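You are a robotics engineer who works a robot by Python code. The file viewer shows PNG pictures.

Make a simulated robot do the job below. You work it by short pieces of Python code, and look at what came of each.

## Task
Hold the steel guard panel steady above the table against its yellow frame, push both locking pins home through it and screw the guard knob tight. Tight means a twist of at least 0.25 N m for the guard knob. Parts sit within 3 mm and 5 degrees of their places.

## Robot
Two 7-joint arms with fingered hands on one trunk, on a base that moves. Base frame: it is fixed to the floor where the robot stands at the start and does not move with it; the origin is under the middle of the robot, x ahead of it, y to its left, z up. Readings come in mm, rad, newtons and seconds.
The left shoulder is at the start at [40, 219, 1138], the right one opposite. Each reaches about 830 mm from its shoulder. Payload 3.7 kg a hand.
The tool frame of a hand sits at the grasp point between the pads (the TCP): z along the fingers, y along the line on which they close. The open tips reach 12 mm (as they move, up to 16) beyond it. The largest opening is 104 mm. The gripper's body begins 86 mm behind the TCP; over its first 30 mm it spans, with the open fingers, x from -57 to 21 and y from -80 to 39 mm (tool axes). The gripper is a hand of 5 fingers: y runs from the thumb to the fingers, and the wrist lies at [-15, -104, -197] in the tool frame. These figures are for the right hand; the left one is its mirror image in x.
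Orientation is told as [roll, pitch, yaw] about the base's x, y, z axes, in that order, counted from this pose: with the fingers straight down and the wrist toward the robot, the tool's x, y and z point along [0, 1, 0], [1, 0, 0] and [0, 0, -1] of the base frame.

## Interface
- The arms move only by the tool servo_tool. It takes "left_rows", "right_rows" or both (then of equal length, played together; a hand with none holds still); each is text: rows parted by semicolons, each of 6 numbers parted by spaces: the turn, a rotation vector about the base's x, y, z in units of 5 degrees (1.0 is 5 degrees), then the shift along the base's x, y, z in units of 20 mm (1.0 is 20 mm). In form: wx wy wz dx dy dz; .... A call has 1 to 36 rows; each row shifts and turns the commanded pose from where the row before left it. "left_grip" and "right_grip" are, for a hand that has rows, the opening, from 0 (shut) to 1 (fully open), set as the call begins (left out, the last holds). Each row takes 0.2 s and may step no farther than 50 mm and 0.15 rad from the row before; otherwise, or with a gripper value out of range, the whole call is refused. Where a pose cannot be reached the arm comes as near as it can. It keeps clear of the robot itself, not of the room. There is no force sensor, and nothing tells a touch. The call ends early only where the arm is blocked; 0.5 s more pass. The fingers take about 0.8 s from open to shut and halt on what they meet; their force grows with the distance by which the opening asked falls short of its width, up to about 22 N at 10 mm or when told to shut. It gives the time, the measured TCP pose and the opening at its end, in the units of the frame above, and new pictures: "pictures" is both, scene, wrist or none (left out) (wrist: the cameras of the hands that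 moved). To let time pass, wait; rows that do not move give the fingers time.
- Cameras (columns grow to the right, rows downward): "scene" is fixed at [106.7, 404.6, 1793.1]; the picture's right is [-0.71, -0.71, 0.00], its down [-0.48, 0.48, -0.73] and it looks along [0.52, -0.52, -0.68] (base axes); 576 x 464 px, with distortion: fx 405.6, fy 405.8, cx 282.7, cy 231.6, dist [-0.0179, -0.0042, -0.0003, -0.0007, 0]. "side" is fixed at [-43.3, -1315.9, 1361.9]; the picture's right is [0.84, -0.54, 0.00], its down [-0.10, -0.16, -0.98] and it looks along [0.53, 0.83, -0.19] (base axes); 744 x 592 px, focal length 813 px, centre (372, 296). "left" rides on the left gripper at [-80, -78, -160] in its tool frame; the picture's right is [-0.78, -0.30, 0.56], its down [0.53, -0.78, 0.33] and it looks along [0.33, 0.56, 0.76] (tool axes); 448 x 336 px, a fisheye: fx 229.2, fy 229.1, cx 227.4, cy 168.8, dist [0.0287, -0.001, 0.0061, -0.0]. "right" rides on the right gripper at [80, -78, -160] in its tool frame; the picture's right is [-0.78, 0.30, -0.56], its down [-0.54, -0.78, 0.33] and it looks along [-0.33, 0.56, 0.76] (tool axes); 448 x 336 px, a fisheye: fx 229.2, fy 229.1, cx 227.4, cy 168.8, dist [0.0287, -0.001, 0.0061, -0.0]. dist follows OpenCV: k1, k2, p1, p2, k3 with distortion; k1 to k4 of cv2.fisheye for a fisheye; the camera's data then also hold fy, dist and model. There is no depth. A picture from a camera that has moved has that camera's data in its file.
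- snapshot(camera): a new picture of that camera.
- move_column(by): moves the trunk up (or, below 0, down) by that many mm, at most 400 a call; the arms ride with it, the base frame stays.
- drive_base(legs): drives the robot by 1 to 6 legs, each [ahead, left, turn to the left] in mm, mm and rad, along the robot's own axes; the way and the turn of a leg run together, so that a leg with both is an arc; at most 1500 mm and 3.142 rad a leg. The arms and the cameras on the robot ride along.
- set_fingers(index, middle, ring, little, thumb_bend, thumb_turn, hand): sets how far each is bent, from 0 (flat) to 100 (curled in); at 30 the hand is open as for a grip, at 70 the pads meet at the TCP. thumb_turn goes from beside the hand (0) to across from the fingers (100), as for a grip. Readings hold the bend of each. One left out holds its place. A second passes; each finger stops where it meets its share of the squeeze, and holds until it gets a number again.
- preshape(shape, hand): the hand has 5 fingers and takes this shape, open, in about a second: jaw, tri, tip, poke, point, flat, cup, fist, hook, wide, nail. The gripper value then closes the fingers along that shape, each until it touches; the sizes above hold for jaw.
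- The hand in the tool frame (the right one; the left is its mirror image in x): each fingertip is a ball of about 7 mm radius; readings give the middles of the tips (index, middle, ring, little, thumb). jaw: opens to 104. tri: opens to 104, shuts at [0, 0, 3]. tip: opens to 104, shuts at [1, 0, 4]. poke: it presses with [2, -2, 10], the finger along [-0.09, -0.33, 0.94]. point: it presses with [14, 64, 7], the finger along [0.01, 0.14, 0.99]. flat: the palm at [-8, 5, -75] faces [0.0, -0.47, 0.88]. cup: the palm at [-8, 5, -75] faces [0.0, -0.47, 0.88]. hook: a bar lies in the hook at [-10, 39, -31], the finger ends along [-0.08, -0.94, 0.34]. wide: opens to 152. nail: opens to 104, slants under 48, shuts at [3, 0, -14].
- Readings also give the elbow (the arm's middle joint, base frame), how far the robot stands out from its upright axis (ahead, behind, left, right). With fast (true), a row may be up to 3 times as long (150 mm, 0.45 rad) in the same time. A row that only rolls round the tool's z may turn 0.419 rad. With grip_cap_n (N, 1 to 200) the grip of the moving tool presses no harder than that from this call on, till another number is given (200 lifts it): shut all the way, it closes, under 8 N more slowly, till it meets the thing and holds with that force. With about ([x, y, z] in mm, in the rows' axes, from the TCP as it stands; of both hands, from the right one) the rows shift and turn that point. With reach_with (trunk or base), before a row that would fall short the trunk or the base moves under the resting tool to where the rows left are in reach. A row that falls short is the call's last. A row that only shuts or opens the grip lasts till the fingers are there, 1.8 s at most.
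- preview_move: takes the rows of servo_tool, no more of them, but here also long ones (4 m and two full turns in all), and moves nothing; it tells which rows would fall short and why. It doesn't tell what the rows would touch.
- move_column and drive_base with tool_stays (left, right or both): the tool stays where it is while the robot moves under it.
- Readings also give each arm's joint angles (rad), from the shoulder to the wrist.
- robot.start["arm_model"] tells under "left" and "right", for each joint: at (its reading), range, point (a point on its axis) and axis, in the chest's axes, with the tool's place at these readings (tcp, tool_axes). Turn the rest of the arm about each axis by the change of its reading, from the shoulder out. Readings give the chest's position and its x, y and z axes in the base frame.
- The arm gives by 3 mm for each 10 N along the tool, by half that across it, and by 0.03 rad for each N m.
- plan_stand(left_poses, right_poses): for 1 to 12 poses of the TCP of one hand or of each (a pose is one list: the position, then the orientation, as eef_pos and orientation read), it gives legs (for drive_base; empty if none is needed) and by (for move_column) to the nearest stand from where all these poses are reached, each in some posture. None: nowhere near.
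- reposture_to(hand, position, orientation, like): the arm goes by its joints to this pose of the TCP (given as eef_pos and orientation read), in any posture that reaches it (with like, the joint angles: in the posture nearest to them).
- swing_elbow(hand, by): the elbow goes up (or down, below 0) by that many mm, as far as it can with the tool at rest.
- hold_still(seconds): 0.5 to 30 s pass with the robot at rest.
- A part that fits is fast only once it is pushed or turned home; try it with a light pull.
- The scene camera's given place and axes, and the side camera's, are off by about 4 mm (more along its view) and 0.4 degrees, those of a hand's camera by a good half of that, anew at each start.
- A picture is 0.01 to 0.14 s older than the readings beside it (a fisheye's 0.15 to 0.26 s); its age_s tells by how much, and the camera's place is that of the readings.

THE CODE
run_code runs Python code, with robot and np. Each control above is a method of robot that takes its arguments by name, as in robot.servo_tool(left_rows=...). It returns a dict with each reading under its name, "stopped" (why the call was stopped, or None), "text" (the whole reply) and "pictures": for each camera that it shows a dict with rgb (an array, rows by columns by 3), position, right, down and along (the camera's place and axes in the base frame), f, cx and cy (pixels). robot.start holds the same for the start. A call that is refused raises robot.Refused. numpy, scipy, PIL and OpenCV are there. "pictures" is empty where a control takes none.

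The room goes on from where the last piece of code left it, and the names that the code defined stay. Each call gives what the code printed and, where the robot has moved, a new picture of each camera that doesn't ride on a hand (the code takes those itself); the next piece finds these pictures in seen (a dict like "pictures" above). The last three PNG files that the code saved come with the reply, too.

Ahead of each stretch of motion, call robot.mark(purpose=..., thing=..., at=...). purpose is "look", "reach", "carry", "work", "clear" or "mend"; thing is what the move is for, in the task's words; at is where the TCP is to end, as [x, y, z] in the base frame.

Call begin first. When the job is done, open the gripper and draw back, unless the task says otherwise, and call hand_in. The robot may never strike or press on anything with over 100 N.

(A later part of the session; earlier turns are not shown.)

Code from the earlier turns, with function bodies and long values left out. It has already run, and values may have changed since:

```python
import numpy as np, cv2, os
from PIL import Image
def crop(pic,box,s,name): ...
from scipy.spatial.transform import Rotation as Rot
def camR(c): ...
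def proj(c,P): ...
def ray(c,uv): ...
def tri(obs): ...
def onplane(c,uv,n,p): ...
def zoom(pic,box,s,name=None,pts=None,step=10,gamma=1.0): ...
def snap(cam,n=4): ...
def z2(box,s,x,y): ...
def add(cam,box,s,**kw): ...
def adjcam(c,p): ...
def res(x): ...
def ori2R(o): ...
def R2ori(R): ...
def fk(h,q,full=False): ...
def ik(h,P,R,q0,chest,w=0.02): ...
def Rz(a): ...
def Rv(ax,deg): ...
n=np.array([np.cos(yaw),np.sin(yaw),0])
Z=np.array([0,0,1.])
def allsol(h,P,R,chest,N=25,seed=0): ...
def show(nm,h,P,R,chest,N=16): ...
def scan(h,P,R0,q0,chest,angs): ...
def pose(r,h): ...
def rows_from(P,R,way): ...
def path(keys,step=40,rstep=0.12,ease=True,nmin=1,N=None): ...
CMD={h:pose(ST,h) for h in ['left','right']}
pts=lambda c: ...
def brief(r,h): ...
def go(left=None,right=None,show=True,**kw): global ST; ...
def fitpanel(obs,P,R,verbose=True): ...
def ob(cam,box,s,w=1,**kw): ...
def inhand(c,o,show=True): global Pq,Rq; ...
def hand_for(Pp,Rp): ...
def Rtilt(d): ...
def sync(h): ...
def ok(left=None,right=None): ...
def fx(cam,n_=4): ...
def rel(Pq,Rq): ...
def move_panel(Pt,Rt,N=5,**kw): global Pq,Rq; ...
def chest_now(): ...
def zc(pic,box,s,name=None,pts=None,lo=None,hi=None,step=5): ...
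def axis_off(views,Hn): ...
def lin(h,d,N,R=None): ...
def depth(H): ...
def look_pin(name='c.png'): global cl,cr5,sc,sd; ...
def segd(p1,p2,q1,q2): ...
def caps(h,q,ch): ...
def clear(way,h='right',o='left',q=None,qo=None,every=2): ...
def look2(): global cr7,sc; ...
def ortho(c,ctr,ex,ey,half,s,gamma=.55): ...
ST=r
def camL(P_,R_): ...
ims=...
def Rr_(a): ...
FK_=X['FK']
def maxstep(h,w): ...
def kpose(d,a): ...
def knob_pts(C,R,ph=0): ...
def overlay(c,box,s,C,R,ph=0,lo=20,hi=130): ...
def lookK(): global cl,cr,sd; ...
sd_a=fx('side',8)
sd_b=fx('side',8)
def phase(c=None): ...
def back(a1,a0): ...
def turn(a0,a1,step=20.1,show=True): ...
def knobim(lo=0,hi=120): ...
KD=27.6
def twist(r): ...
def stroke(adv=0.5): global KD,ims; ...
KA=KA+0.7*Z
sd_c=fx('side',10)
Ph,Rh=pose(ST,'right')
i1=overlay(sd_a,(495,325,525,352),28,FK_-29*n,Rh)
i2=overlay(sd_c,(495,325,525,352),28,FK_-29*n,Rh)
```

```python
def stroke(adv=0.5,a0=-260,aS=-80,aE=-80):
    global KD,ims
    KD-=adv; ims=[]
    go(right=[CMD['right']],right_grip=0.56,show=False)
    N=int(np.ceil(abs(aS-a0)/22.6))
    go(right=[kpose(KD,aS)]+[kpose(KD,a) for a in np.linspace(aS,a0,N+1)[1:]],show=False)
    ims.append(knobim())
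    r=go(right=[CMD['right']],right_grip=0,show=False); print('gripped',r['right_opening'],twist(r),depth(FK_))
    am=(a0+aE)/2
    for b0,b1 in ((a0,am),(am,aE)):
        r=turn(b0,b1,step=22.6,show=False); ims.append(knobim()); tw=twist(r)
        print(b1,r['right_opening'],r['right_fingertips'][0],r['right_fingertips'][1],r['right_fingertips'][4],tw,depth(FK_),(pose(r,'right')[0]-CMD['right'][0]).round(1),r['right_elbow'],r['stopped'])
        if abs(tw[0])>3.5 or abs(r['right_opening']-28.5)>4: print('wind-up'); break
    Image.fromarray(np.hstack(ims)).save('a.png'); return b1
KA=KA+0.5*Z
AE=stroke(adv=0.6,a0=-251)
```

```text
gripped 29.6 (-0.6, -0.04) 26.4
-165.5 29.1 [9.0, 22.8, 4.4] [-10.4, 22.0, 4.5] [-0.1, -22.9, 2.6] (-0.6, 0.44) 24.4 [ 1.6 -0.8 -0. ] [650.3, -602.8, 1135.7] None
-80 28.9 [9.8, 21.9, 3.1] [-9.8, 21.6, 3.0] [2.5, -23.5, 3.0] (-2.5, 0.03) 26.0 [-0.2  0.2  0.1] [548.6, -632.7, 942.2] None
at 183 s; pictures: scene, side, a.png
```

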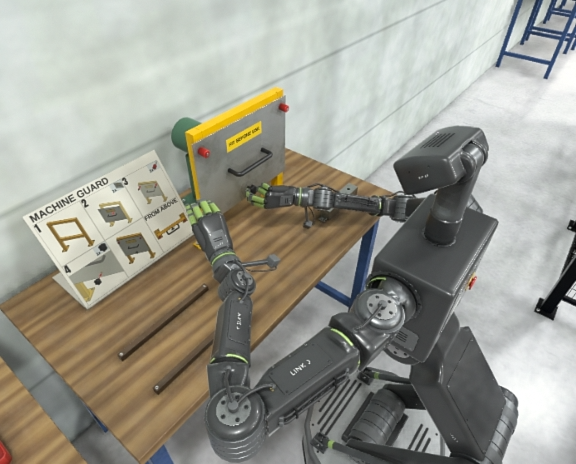

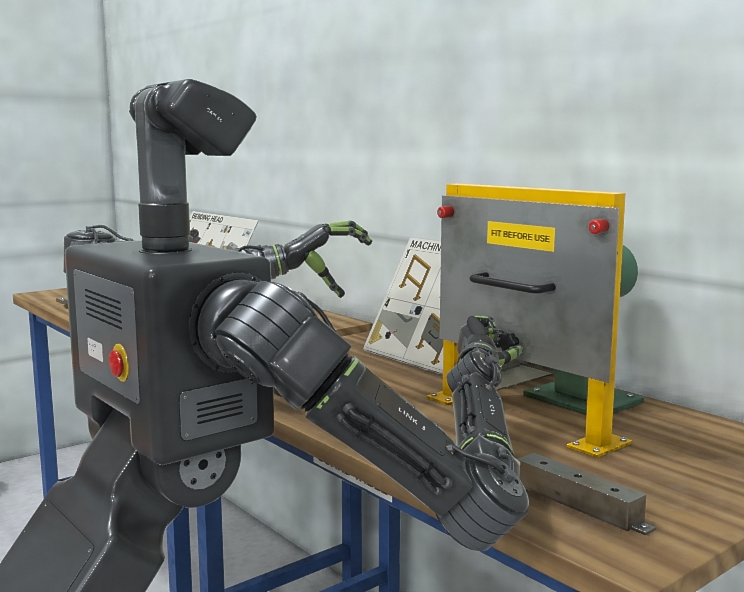

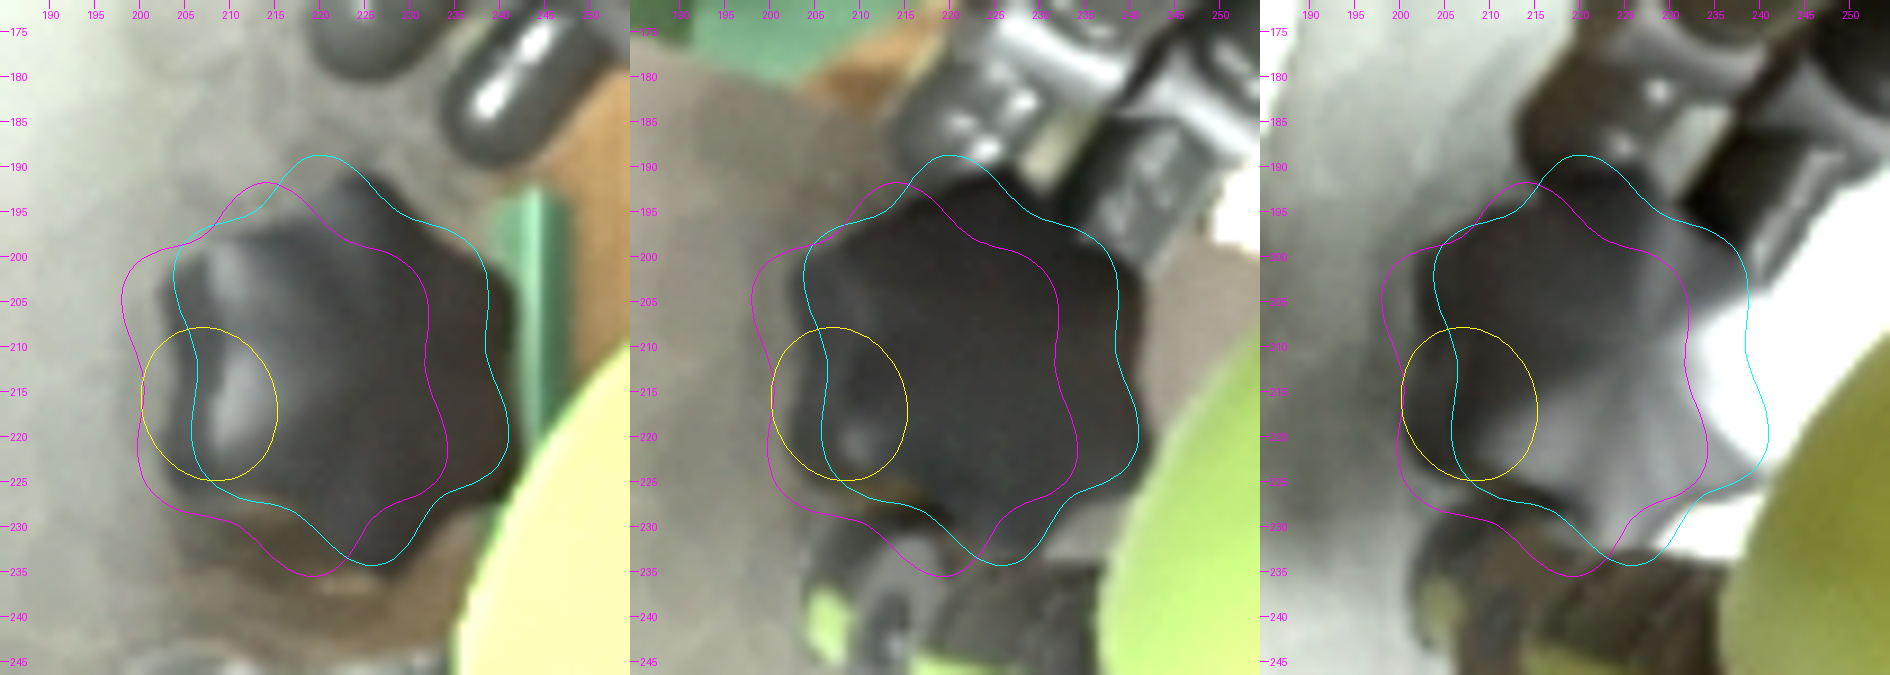

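```python
import inspect
robot.mark(purpose='work',thing='guard knob',at=[float(v) for v in kpose(KD-0.5,-80)[0]])
AE=stroke(adv=0.5,a0=-258)
```

```text
gripped 28.1 (1.0, 0.03) 24.5
-169.0 28.1 [10.6, 20.7, 3.5] [-7.7, 22.0, 4.3] [-0.3, -24.0, 3.1] (1.7, 0.5) 24.6 [ 0.8 -0.3  0.4] [648.4, -595.6, 1134.7] None
-80 27.2 [10.6, 20.7, 3.5] [-9.1, 21.6, 4.3] [1.3, -24.1, 3.1] (-0.6, 0.37) 25.2 [0.1 0.4 0.2] [550.8, -632.0, 936.3] None
at 192 s; pictures: scene, side, a.png
```

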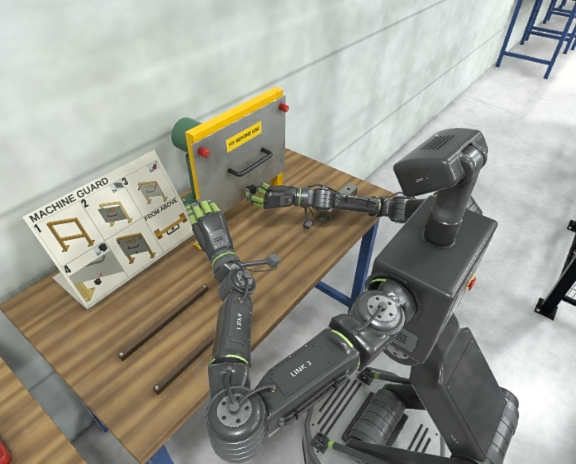

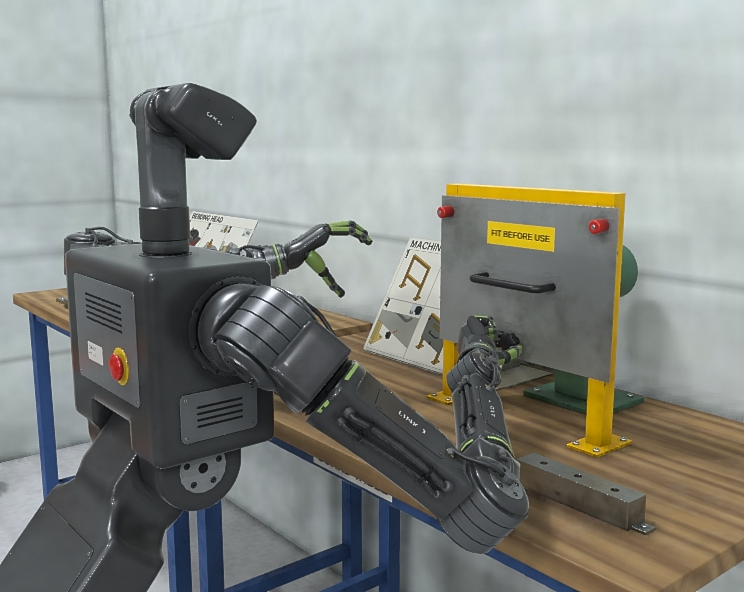

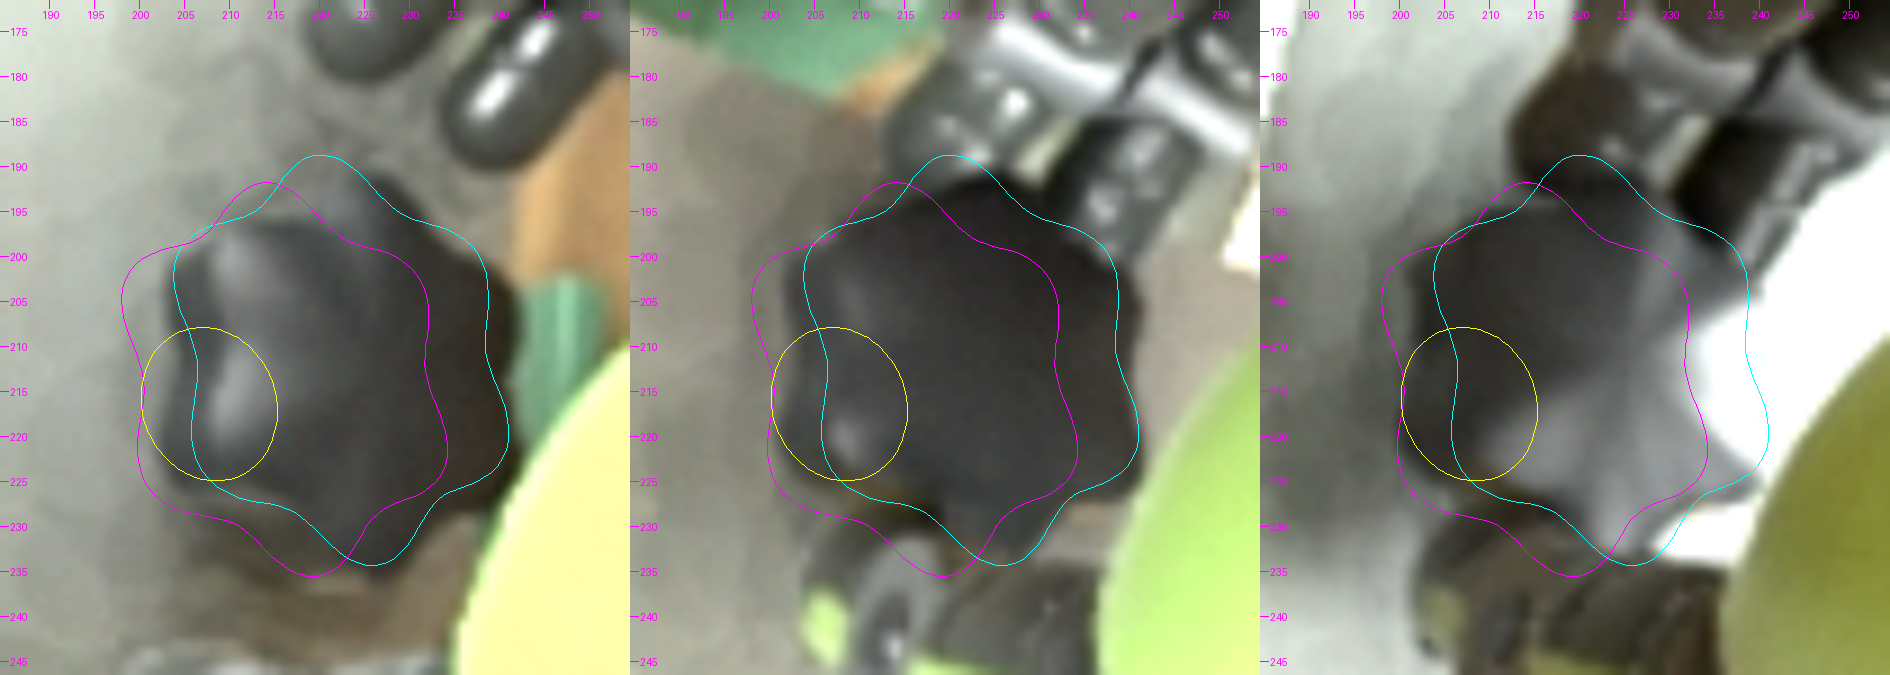

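```python
robot.mark(purpose='work',thing='guard knob',at=[float(v) for v in kpose(KD-0.3,-80)[0]])
AE=stroke(adv=0.3,a0=-258)
```

```text
gripped 32.9 (0.0, -0.25) 24.6
-169.0 28.7 [10.0, 19.9, 3.9] [-8.4, 23.0, 4.2] [-4.7, -24.3, 1.9] (5.5, 0.39) 24.7 [ 0.7 -2.   0.3] [651.1, -596.6, 1131.5] None
wind-up
at 198 s; pictures: scene, side, a.png
```

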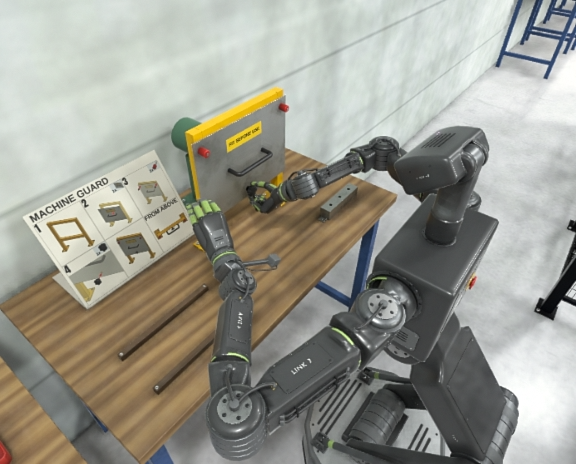

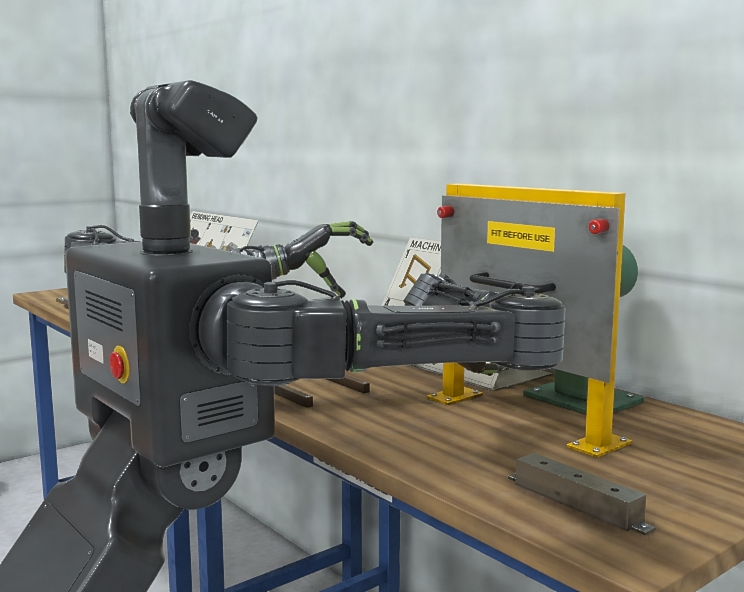

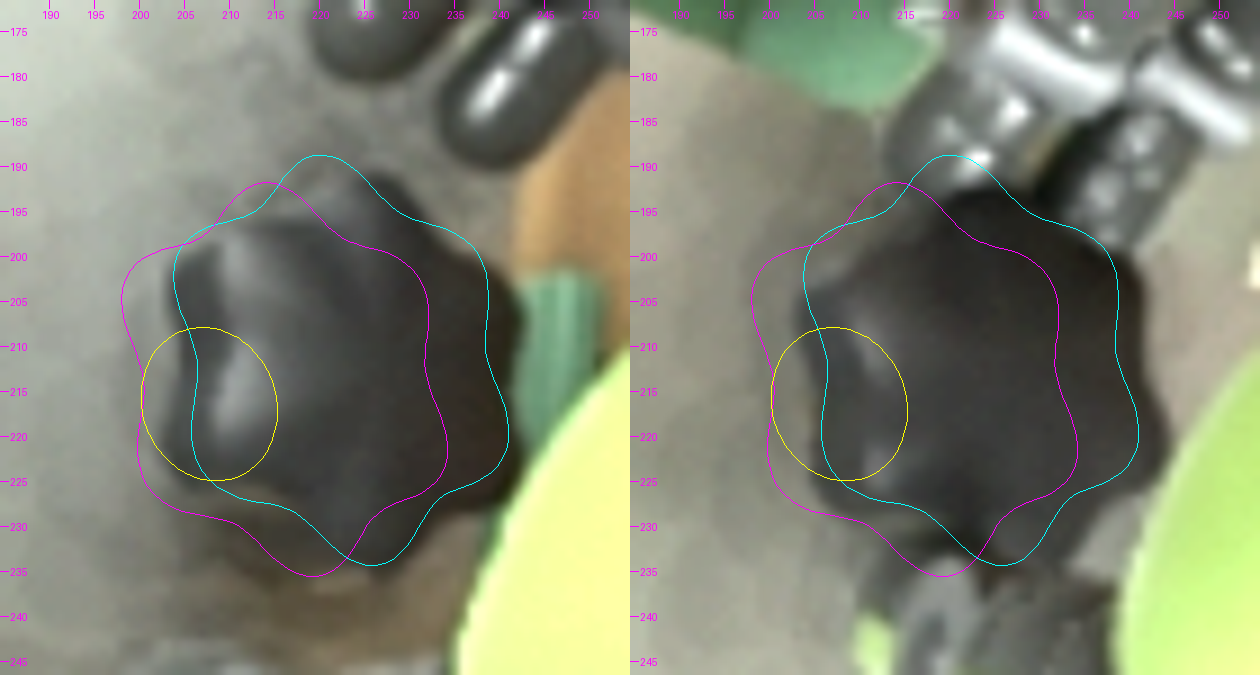

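```python
def kim(ph=0,C=(.9,-.4,-2.3),lo=0,hi=110):
    c_=phase(snap('right',3)); return c_, np.array(overlay(c_,(185,172,255,247),9,np.array(C),np.eye(3),ph=ph,lo=lo,hi=hi))
def rep(r):
    t=r['right_fingertips']; P_,R_=pose(r,'right')
    print(r['right_opening'],t[0],t[1],t[4],twist(r),'off(tool)',(R_.T@(P_-CMD['right'][0])).round(1),'rot(tool)',np.degrees(CMD['right'][1].T@Rot.from_matrix(R_@CMD['right'][1].T).as_rotvec()).round(2),r['stopped'])
cA,iA=kim(); sA=fx('scene',6); rep(ST)
r=turn(-169,-159,step=5.1,show=False); AE=-159; rep(r)
cB,iB=kim(); sB=fx('scene',6)
Image.fromarray(np.hstack([iA,iB])).save('a.png')
u=proj(sA,KA-25*n)[0]; box=(int(u[0])-22,int(u[1])-22,int(u[0])+22,int(u[1])+22)
Image.fromarray(np.hstack([np.array(zc(s,box,14,lo=0,hi=160)) for s in (sA,sB)])).save('b.png')
```

```text
28.7 [10.0, 19.9, 3.9] [-8.4, 23.0, 4.2] [-4.7, -24.3, 1.9] (5.5, 0.39) off(tool) [ 1.9 -0.7  0.4] rot(tool) [-0.03  0.41  0.39] None
28.1 [9.3, 20.6, 3.8] [-9.1, 21.8, 4.1] [-2.4, -24.3, 1.5] (2.5, 0.01) off(tool) [ 1.6 -0.3  0.8] rot(tool) [-0.2   0.39  0.01] None
at 199 s; pictures: scene, side, a.png, b.png
```

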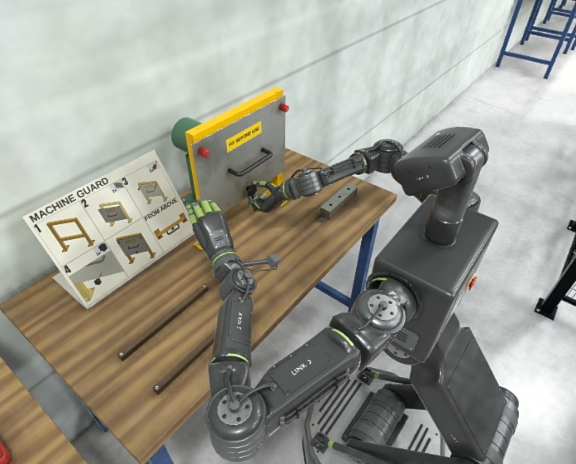

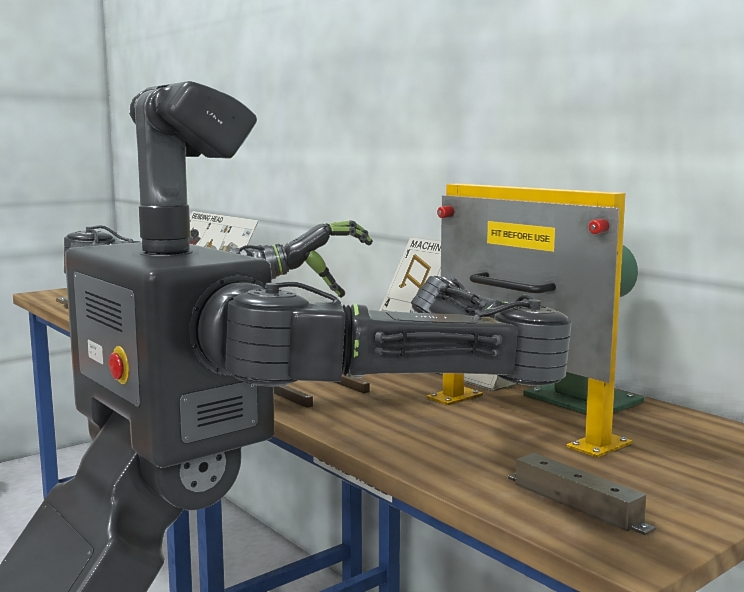

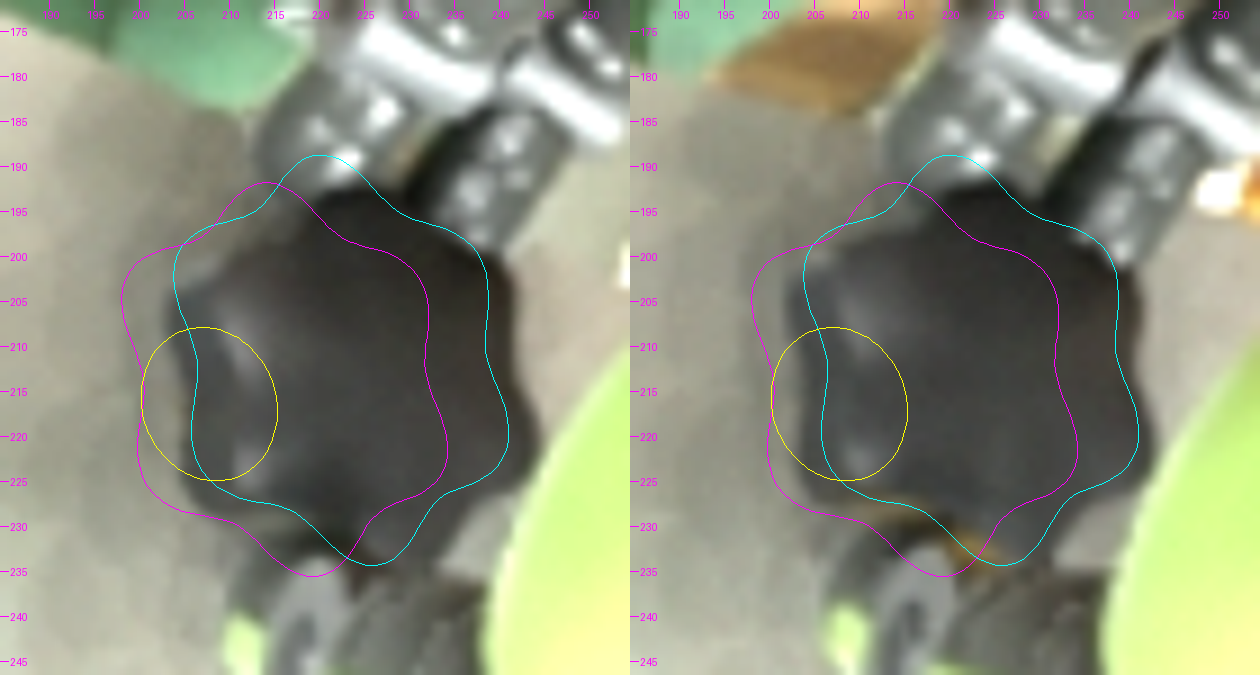

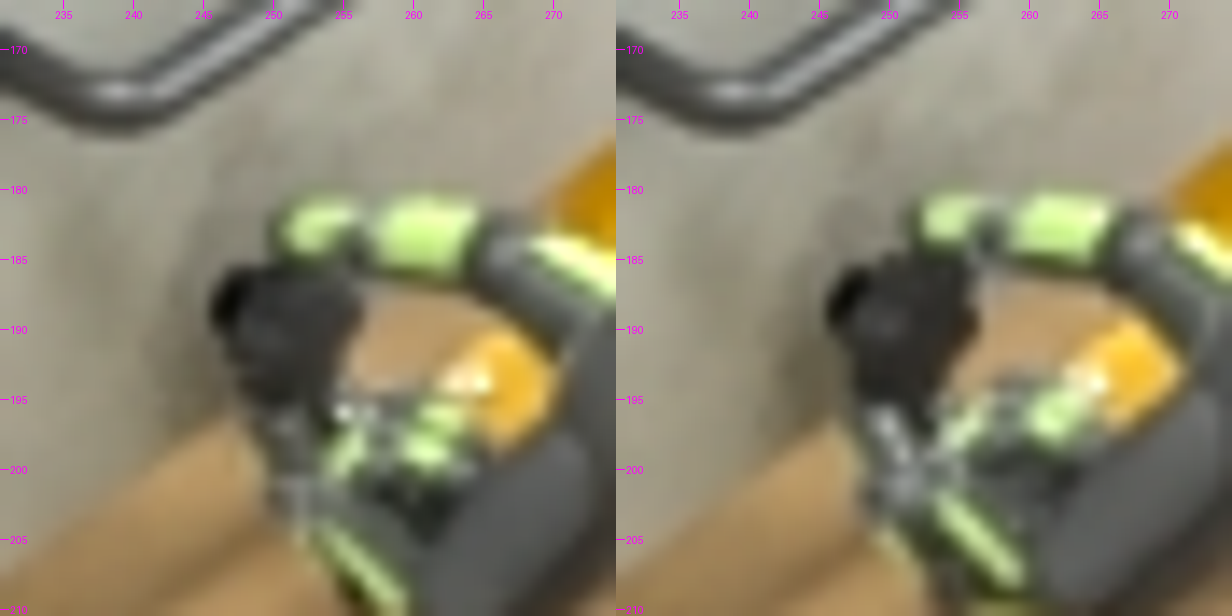

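```python
ims=[]
for a1 in (-120,-80):
    r=turn(AE,a1,step=13.5,show=False); AE=a1; print(a1,end=' '); rep(r)
    c_,i_=kim(); ims.append(i_)
    if twist(r)[0]>7: break
Image.fromarray(np.hstack(ims)).save('a.png')
```

```text
-120 28.2 [9.6, 20.4, 3.8] [-9.2, 23.0, 4.2] [0.0, -22.7, 2.8] (0.2, -0.6) off(tool) [ 3.3 -1.  -1.2] rot(tool) [-0.03  0.48 -0.6 ] None
-80 26.9 [10.9, 19.6, 3.7] [-9.0, 21.9, 4.0] [-3.2, -23.3, 1.8] (4.2, -1.35) off(tool) [ 0.5 -0.8  0.6] rot(tool) [-0.09  0.35 -1.35] None
at 201 s; pictures: scene, side, a.png
```

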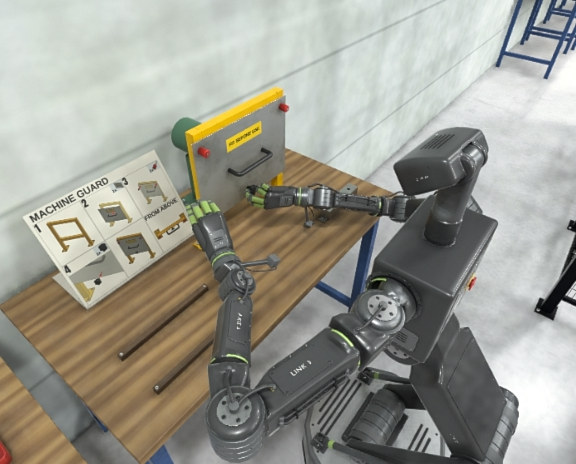

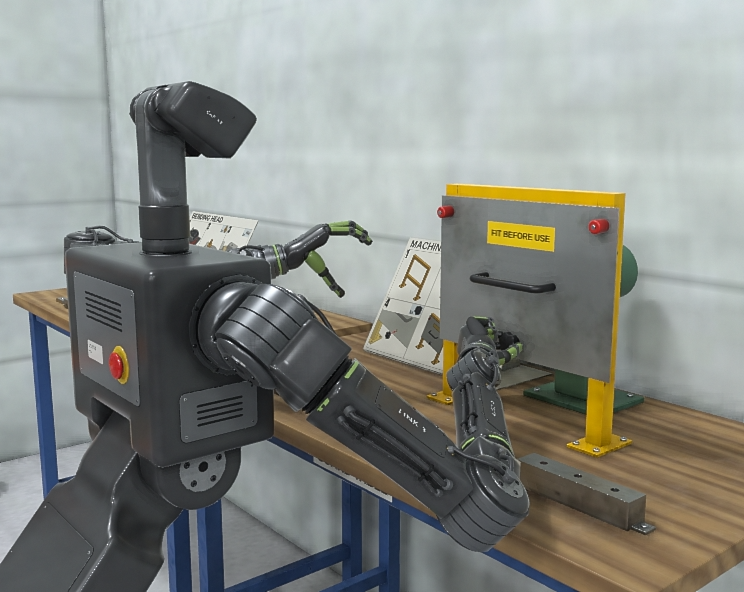

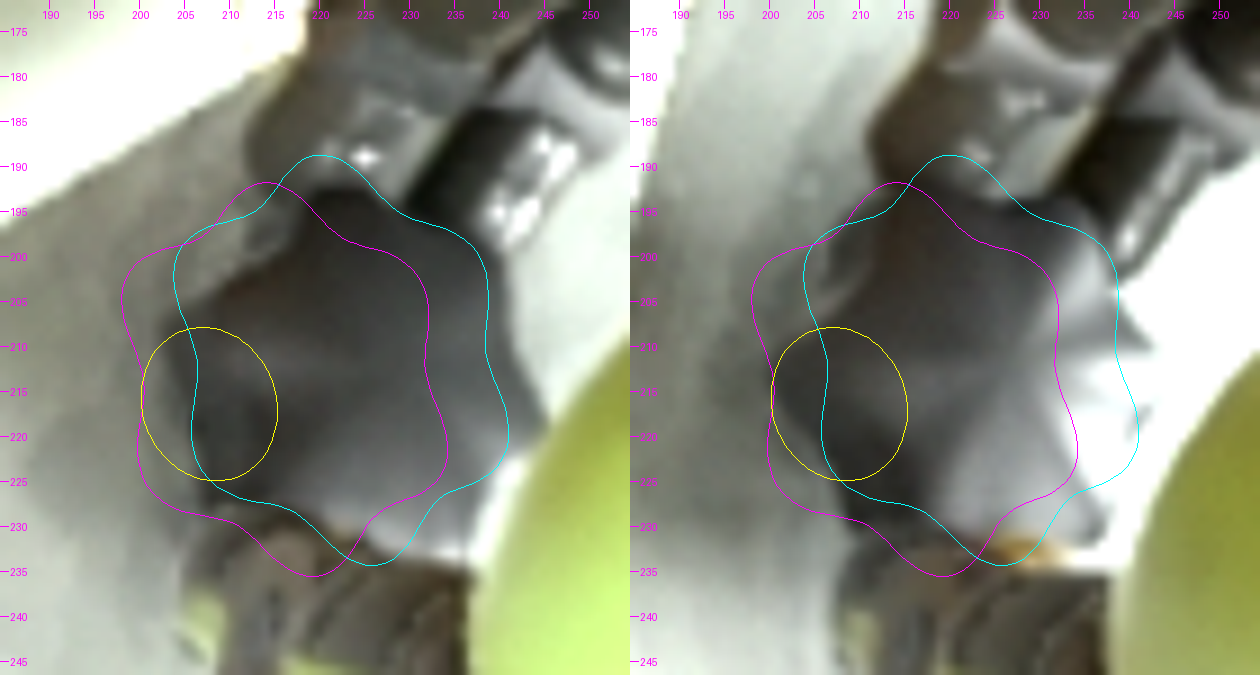

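```python
cC=phase(snap('right',4)); sC=fx('scene',8); dC=fx('side',8)
ims=[np.array(overlay(cC,(185,172,255,247),9,np.array([-.3,.4,-2.3]),np.eye(3),ph=ph,lo=0,hi=160)) for ph in (-20,-30,-40)]
Image.fromarray(np.hstack(ims)).save('a.png')
u=proj(sC,KA-25*n)[0]; box=(int(u[0])-22,int(u[1])-22,int(u[0])+22,int(u[1])+22)
u2=proj(dC,KA-25*n)[0]; box2=(int(u2[0])-22,int(u2[1])-22,int(u2[0])+22,int(u2[1])+22)
Image.fromarray(np.hstack([np.array(zc(sC,box,14,lo=0,hi=160)),np.array(zc(dC,box2,14,lo=0,hi=160))])).save('b.png')
Image.fromarray(cC['rgb']).resize((1344,1008),Image.BICUBIC).save('c.png')
```

```text
at 201 s; pictures: a.png, b.png, c.png
```

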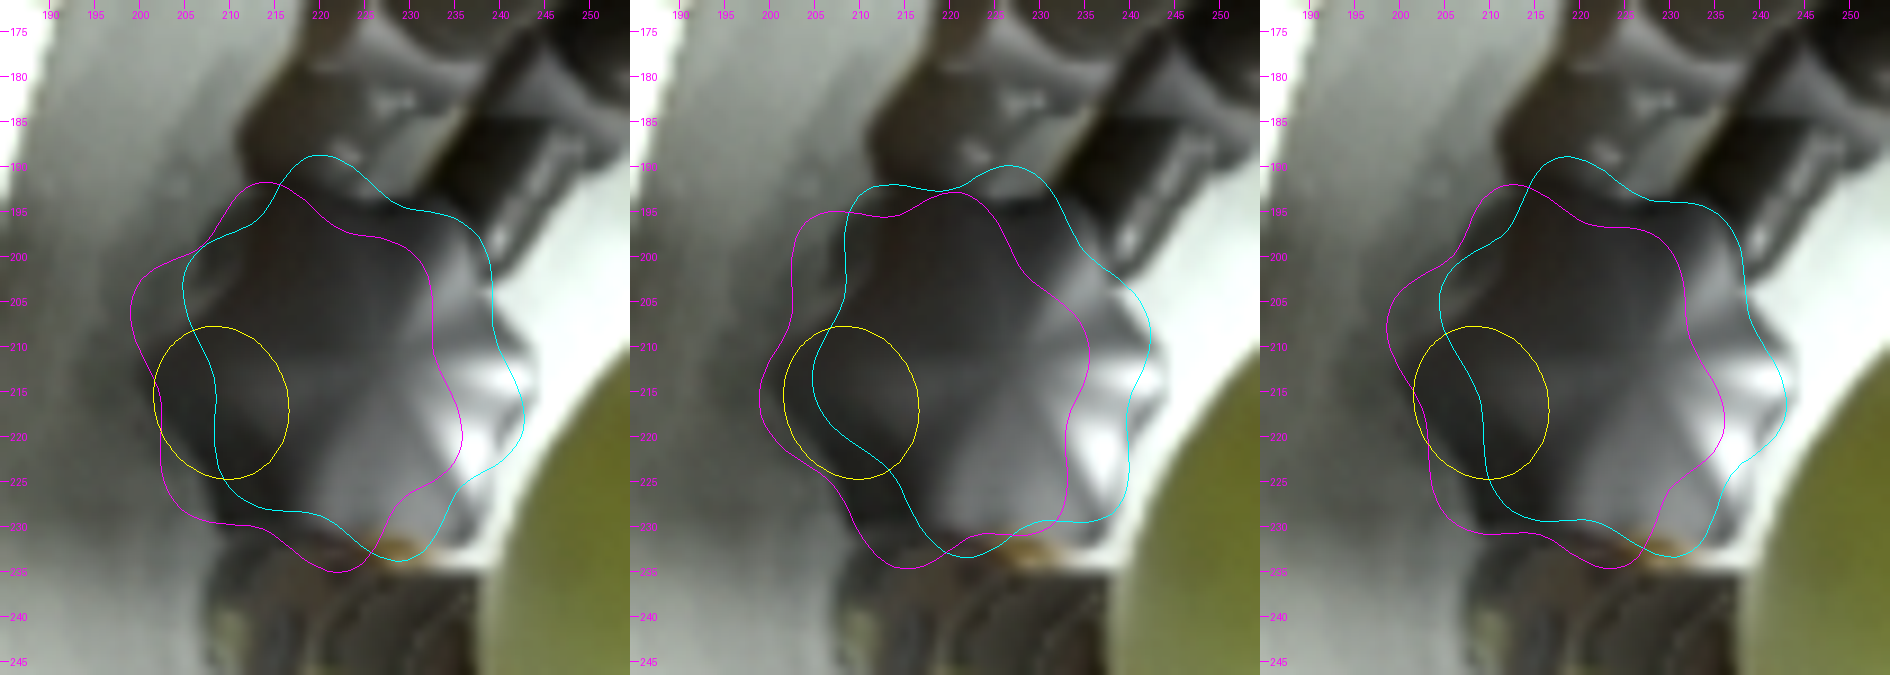

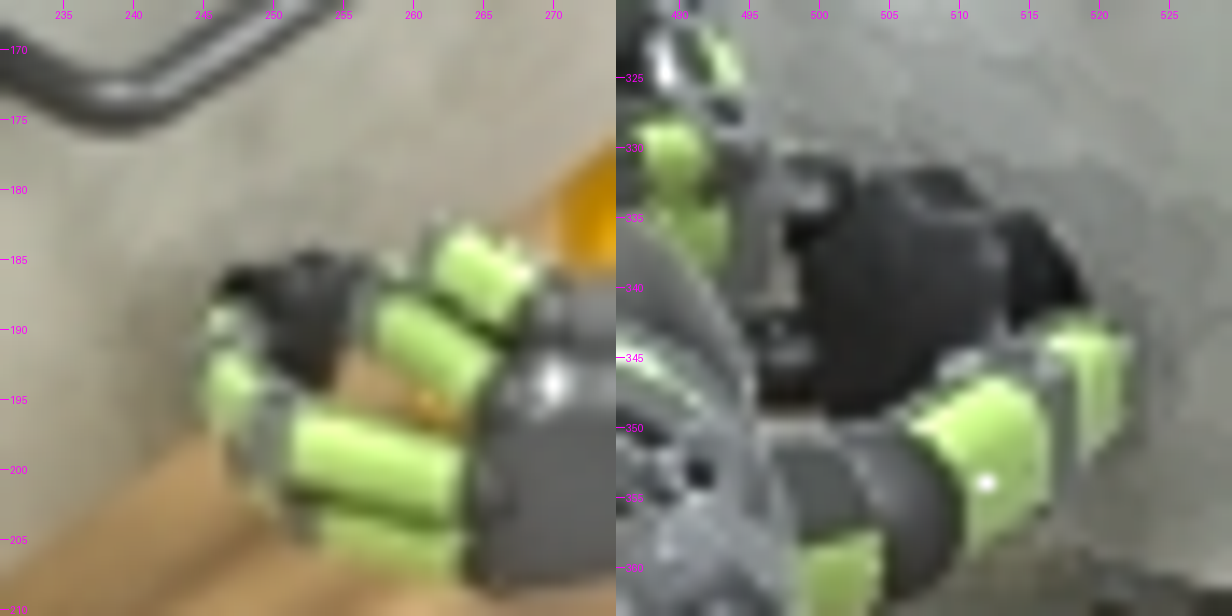

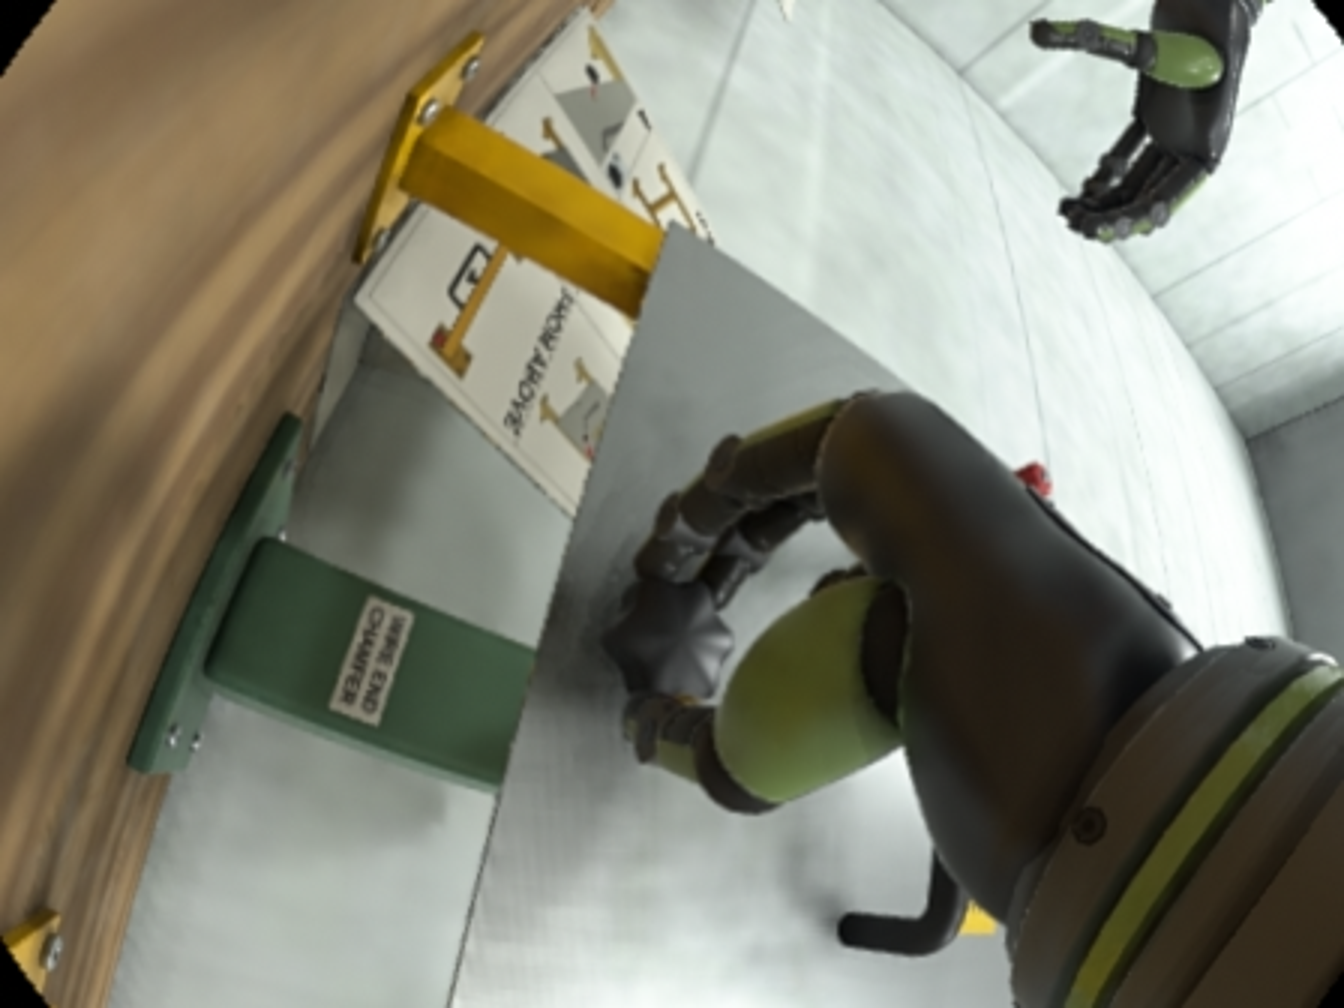

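```python
r0=ST; P0,R0=pose(r0,'right'); q0=np.array(r0['right_joint angles'])
r=go(right=[CMD['right']],right_grip=0.56,show=False); rep(r)
P1,R1=pose(r,'right'); q1=np.array(r['right_joint angles'])
print('spring shift',(R1.T@(P1-P0)).round(2),'turn',np.degrees(R1.T@Rot.from_matrix(R1@R0.T).as_rotvec()).round(2),'dq',(q1-q0).round(3))
cD=phase(snap('right',4)); sD=fx('scene',8); dD=fx('side',8)
ims=[np.array(overlay(cD,(185,172,255,247),9,np.array([0,0,-2.3]),np.eye(3),ph=np.radians(ph),lo=0,hi=160)) for ph in (-20,-27,-34)]
Image.fromarray(np.hstack(ims)).save('a.png')
Image.fromarray(np.hstack([np.array(zc(sD,box,14,lo=0,hi=160)),np.array(zc(dD,box2,14,lo=0,hi=160))])).save('b.png')
```

```text
57.9 [9.4, 35.7, 3.9] [-9.0, 35.3, 3.6] [0.3, -37.1, 2.5] (-0.1, -0.26) off(tool) [-1.8  1.5 -0.9] rot(tool) [-0.04 -0.   -0.26] None
spring shift [-2.34  2.31 -1.49] turn [ 0.05 -0.35  1.09] dq [-0.013 -0.014  0.019 -0.002 -0.007  0.01   0.004]
at 203 s; pictures: scene, side, a.png, b.png
```

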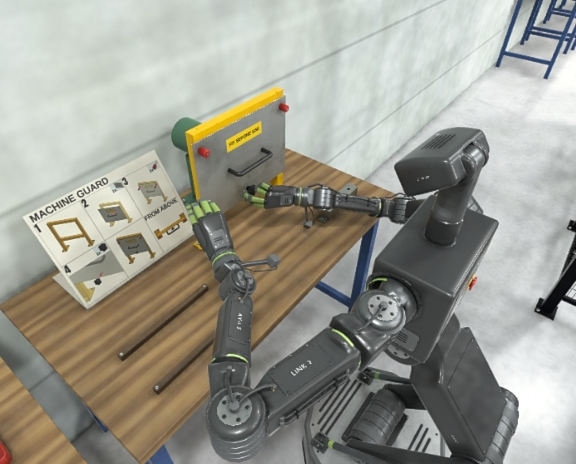

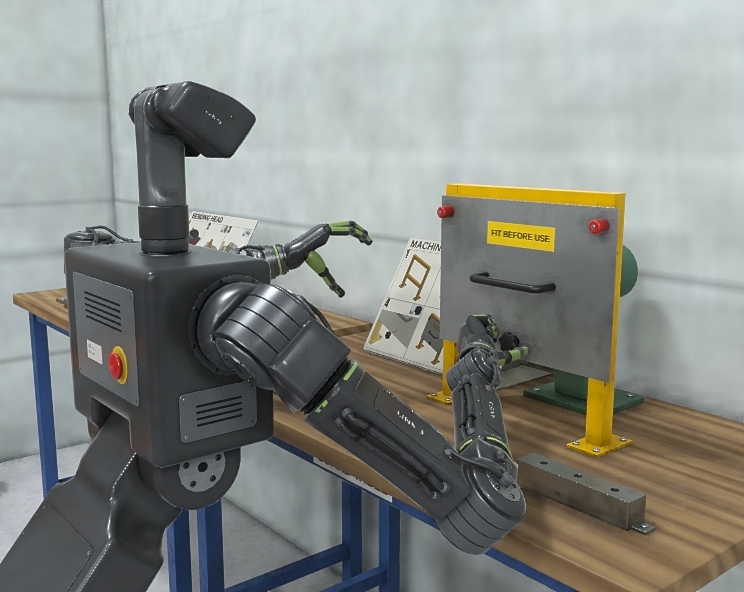

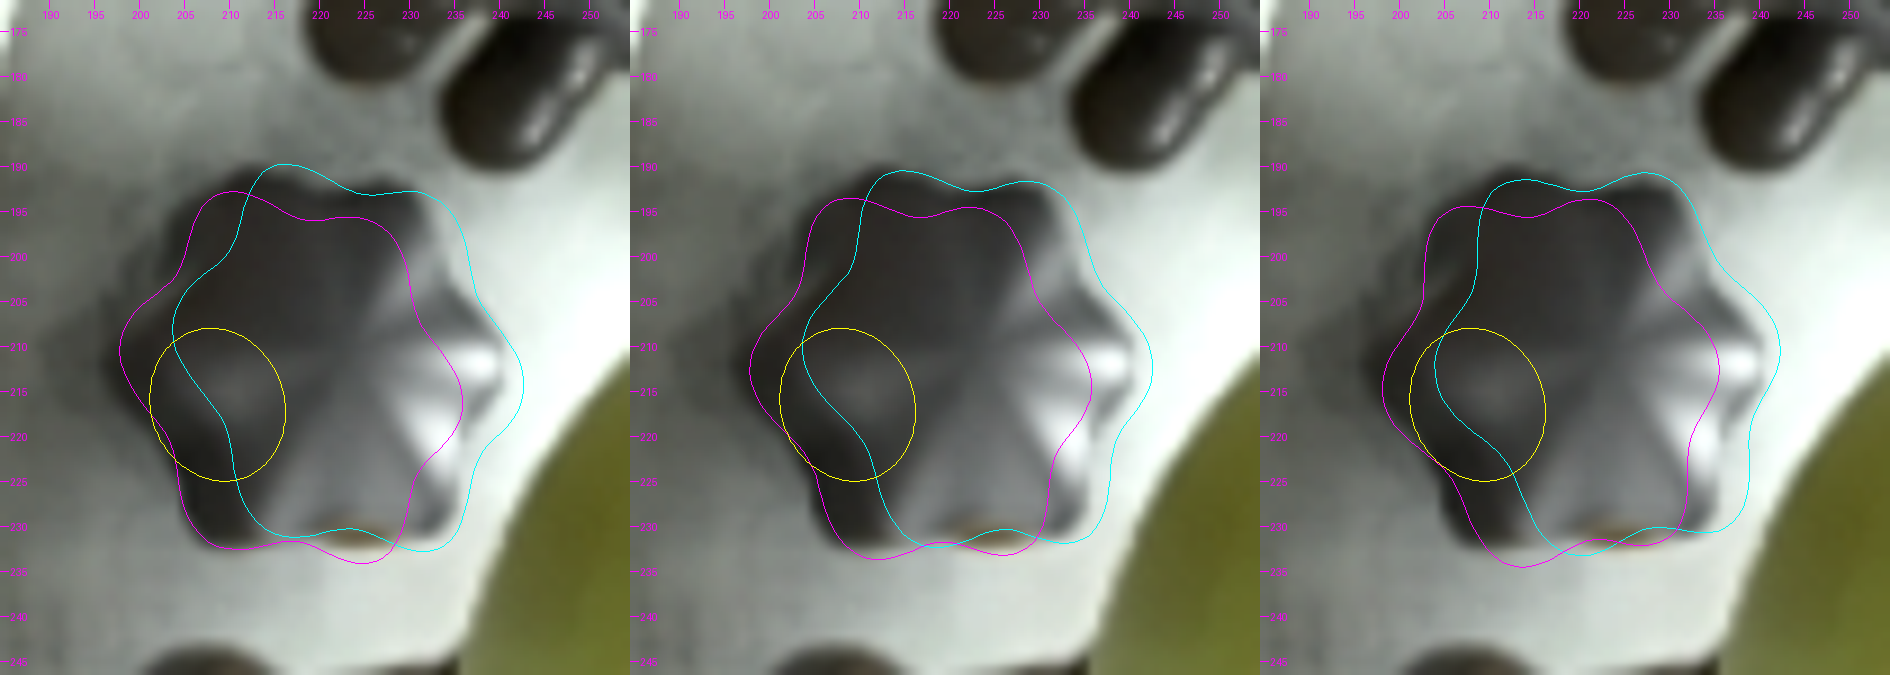

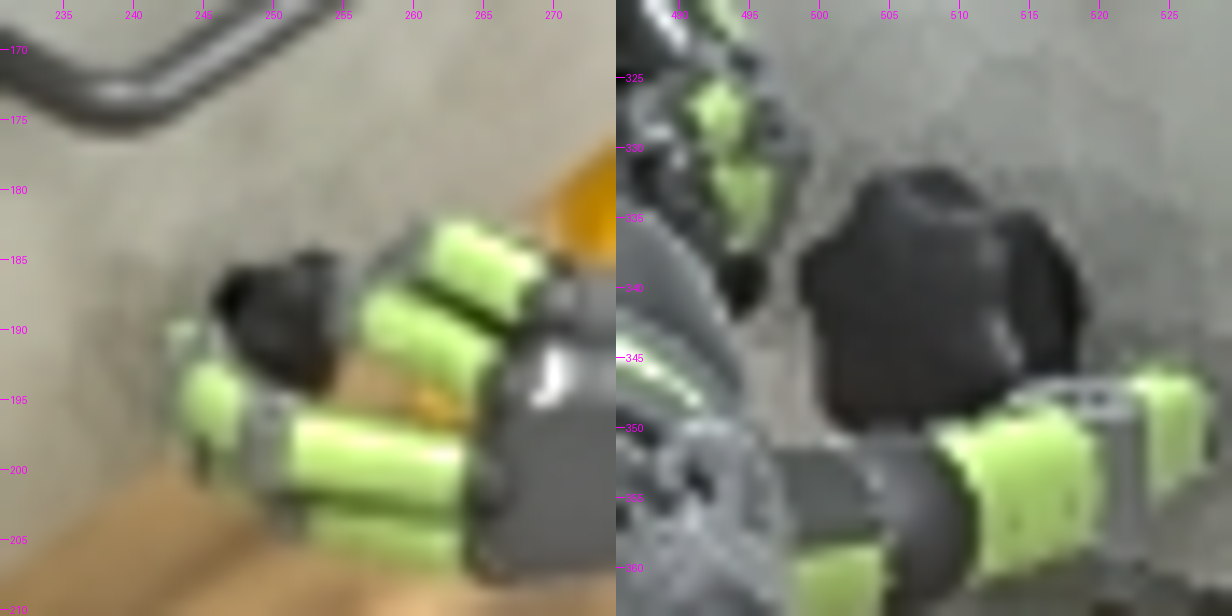

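```python
from PIL import ImageFilter
from scipy.ndimage import map_coordinates, gaussian_filter
from scipy.optimize import minimize
def sil(c,C,ph,s=6,box=(185,172,255,247)):
    a,b,_=knob_pts(np.array(C),np.eye(3),np.radians(ph))
    m=np.zeros(((box[3]-box[1])*s,(box[2]-box[0])*s),np.uint8)
    for t in np.linspace(0,1,7):
        uv=(proj(c,a*(1-t)+b*t)-box[:2]+.5)*s-.5
        cv2.fillPoly(m,[np.round(uv*16).astype(np.int32)],1,shift=4)
    return m
import cv2
def fitph(c,z=-2.3,open_=False,box=(185,172,255,247),s=6):
    g=np.log(c['rgb'].astype(float).mean(2)+15)[box[1]:box[3],box[0]:box[2]]
    g=cv2.resize(g,None,fx=s,fy=s,interpolation=cv2.INTER_CUBIC)
    vv=np.arange(g.shape[0])[:,None]/s+box[1]+0*g
    W=np.ones_like(g) if open_ else ((vv>198)&(vv<229)).astype(float)
    gy,gx=np.gradient(gaussian_filter(g,2)); out=[]
    for ph in range(-45,15,3):
        m=gaussian_filter(sil(c,(0,0,z),ph).astype(float),3); my,mx=np.gradient(m)
        pad=lambda A:np.pad((A*W).astype(np.float32),30)
        sc=-(cv2.matchTemplate(pad(np.clip(gx,-.04,.04)),mx.astype(np.float32),cv2.TM_CCORR)+cv2.matchTemplate(pad(np.clip(gy,-.04,.04)),my.astype(np.float32),cv2.TM_CCORR))
        k=np.unravel_index(sc.argmax(),sc.shape); out.append((float(sc.max()),ph,(k[1]-30)/s,(k[0]-30)/s))
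    return max(out)
for nm,c,o in (('A',cA,0),('B',cB,0),('C',cC,0),('D',cD,1)): print(nm,fitph(c,open_=o))
robot.mark(purpose='work',thing='guard knob',at=[float(v) for v in kpose(KD,-80)[0]])
a0=-172
go(right=[kpose(KD,a) for a in np.linspace(-80,a0,6)[1:]],show=False); rep(ST)
c0,i0=kim(hi=140); print('open',fitph(c0,open_=1)); ims=[i0]
r=go(right=[CMD['right']],right_grip=0,show=False); rep(r); AE=a0
for a1 in (-152,-132):
    r=turn(AE,a1,step=10.1,show=False); AE=a1; print(a1,end=' '); rep(r)
    c_,i_=kim(hi=140); ims.append(i_); print('   ',fitph(c_))
Image.fromarray(np.hstack(ims)).save('a.png')
```

```text
A (13.809785842895508, -3, np.float64(3.0), np.float64(2.3333333333333335))
B (13.24849796295166, 3, np.float64(1.8333333333333333), np.float64(1.5))
C (8.778813362121582, -24, np.float64(2.1666666666666665), np.float64(0.6666666666666666))
D (26.524198532104492, -27, np.float64(-1.6666666666666667), np.float64(-0.5))
57.9 [9.4, 35.7, 3.9] [-9.0, 35.3, 3.6] [0.3, -37.1, 2.5] (-0.1, 0.01) off(tool) [-1.5 -1.5  0.2] rot(tool) [-0.03 -0.11  0.01] None
open (23.018184661865234, 6, np.float64(0.16666666666666666), np.float64(-1.3333333333333333))
29.7 [8.9, 21.6, 3.9] [-8.7, 22.5, 4.1] [-0.4, -24.1, 2.8] (0.5, 0.12) off(tool) [-1.8 -1.3  0.3] rot(tool) [-0.19 -0.27  0.12] None
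-152 27.0 [9.6, 20.5, 4.0] [-7.7, 24.2, 4.3] [-7.5, -23.3, 1.9] (8.4, -0.74) off(tool) [ 3.8 -1.   0.6] rot(tool) [-0.17  0.56 -0.74] None
    (11.753993034362793, -18, np.float64(3.3333333333333335), np.float64(1.8333333333333333))
-132 27.1 [11.1, 18.7, 4.4] [-8.5, 24.6, 3.9] [-6.3, -22.1, 2.5] (7.6, -1.37) off(tool) [ 4.  -2.4  1.7] rot(tool) [-0.07  0.44 -1.37] None
    (10.476661682128906, -30, np.float64(4.333333333333333), np.float64(0.8333333333333334))
at 210 s; pictures: scene, side, a.png
```

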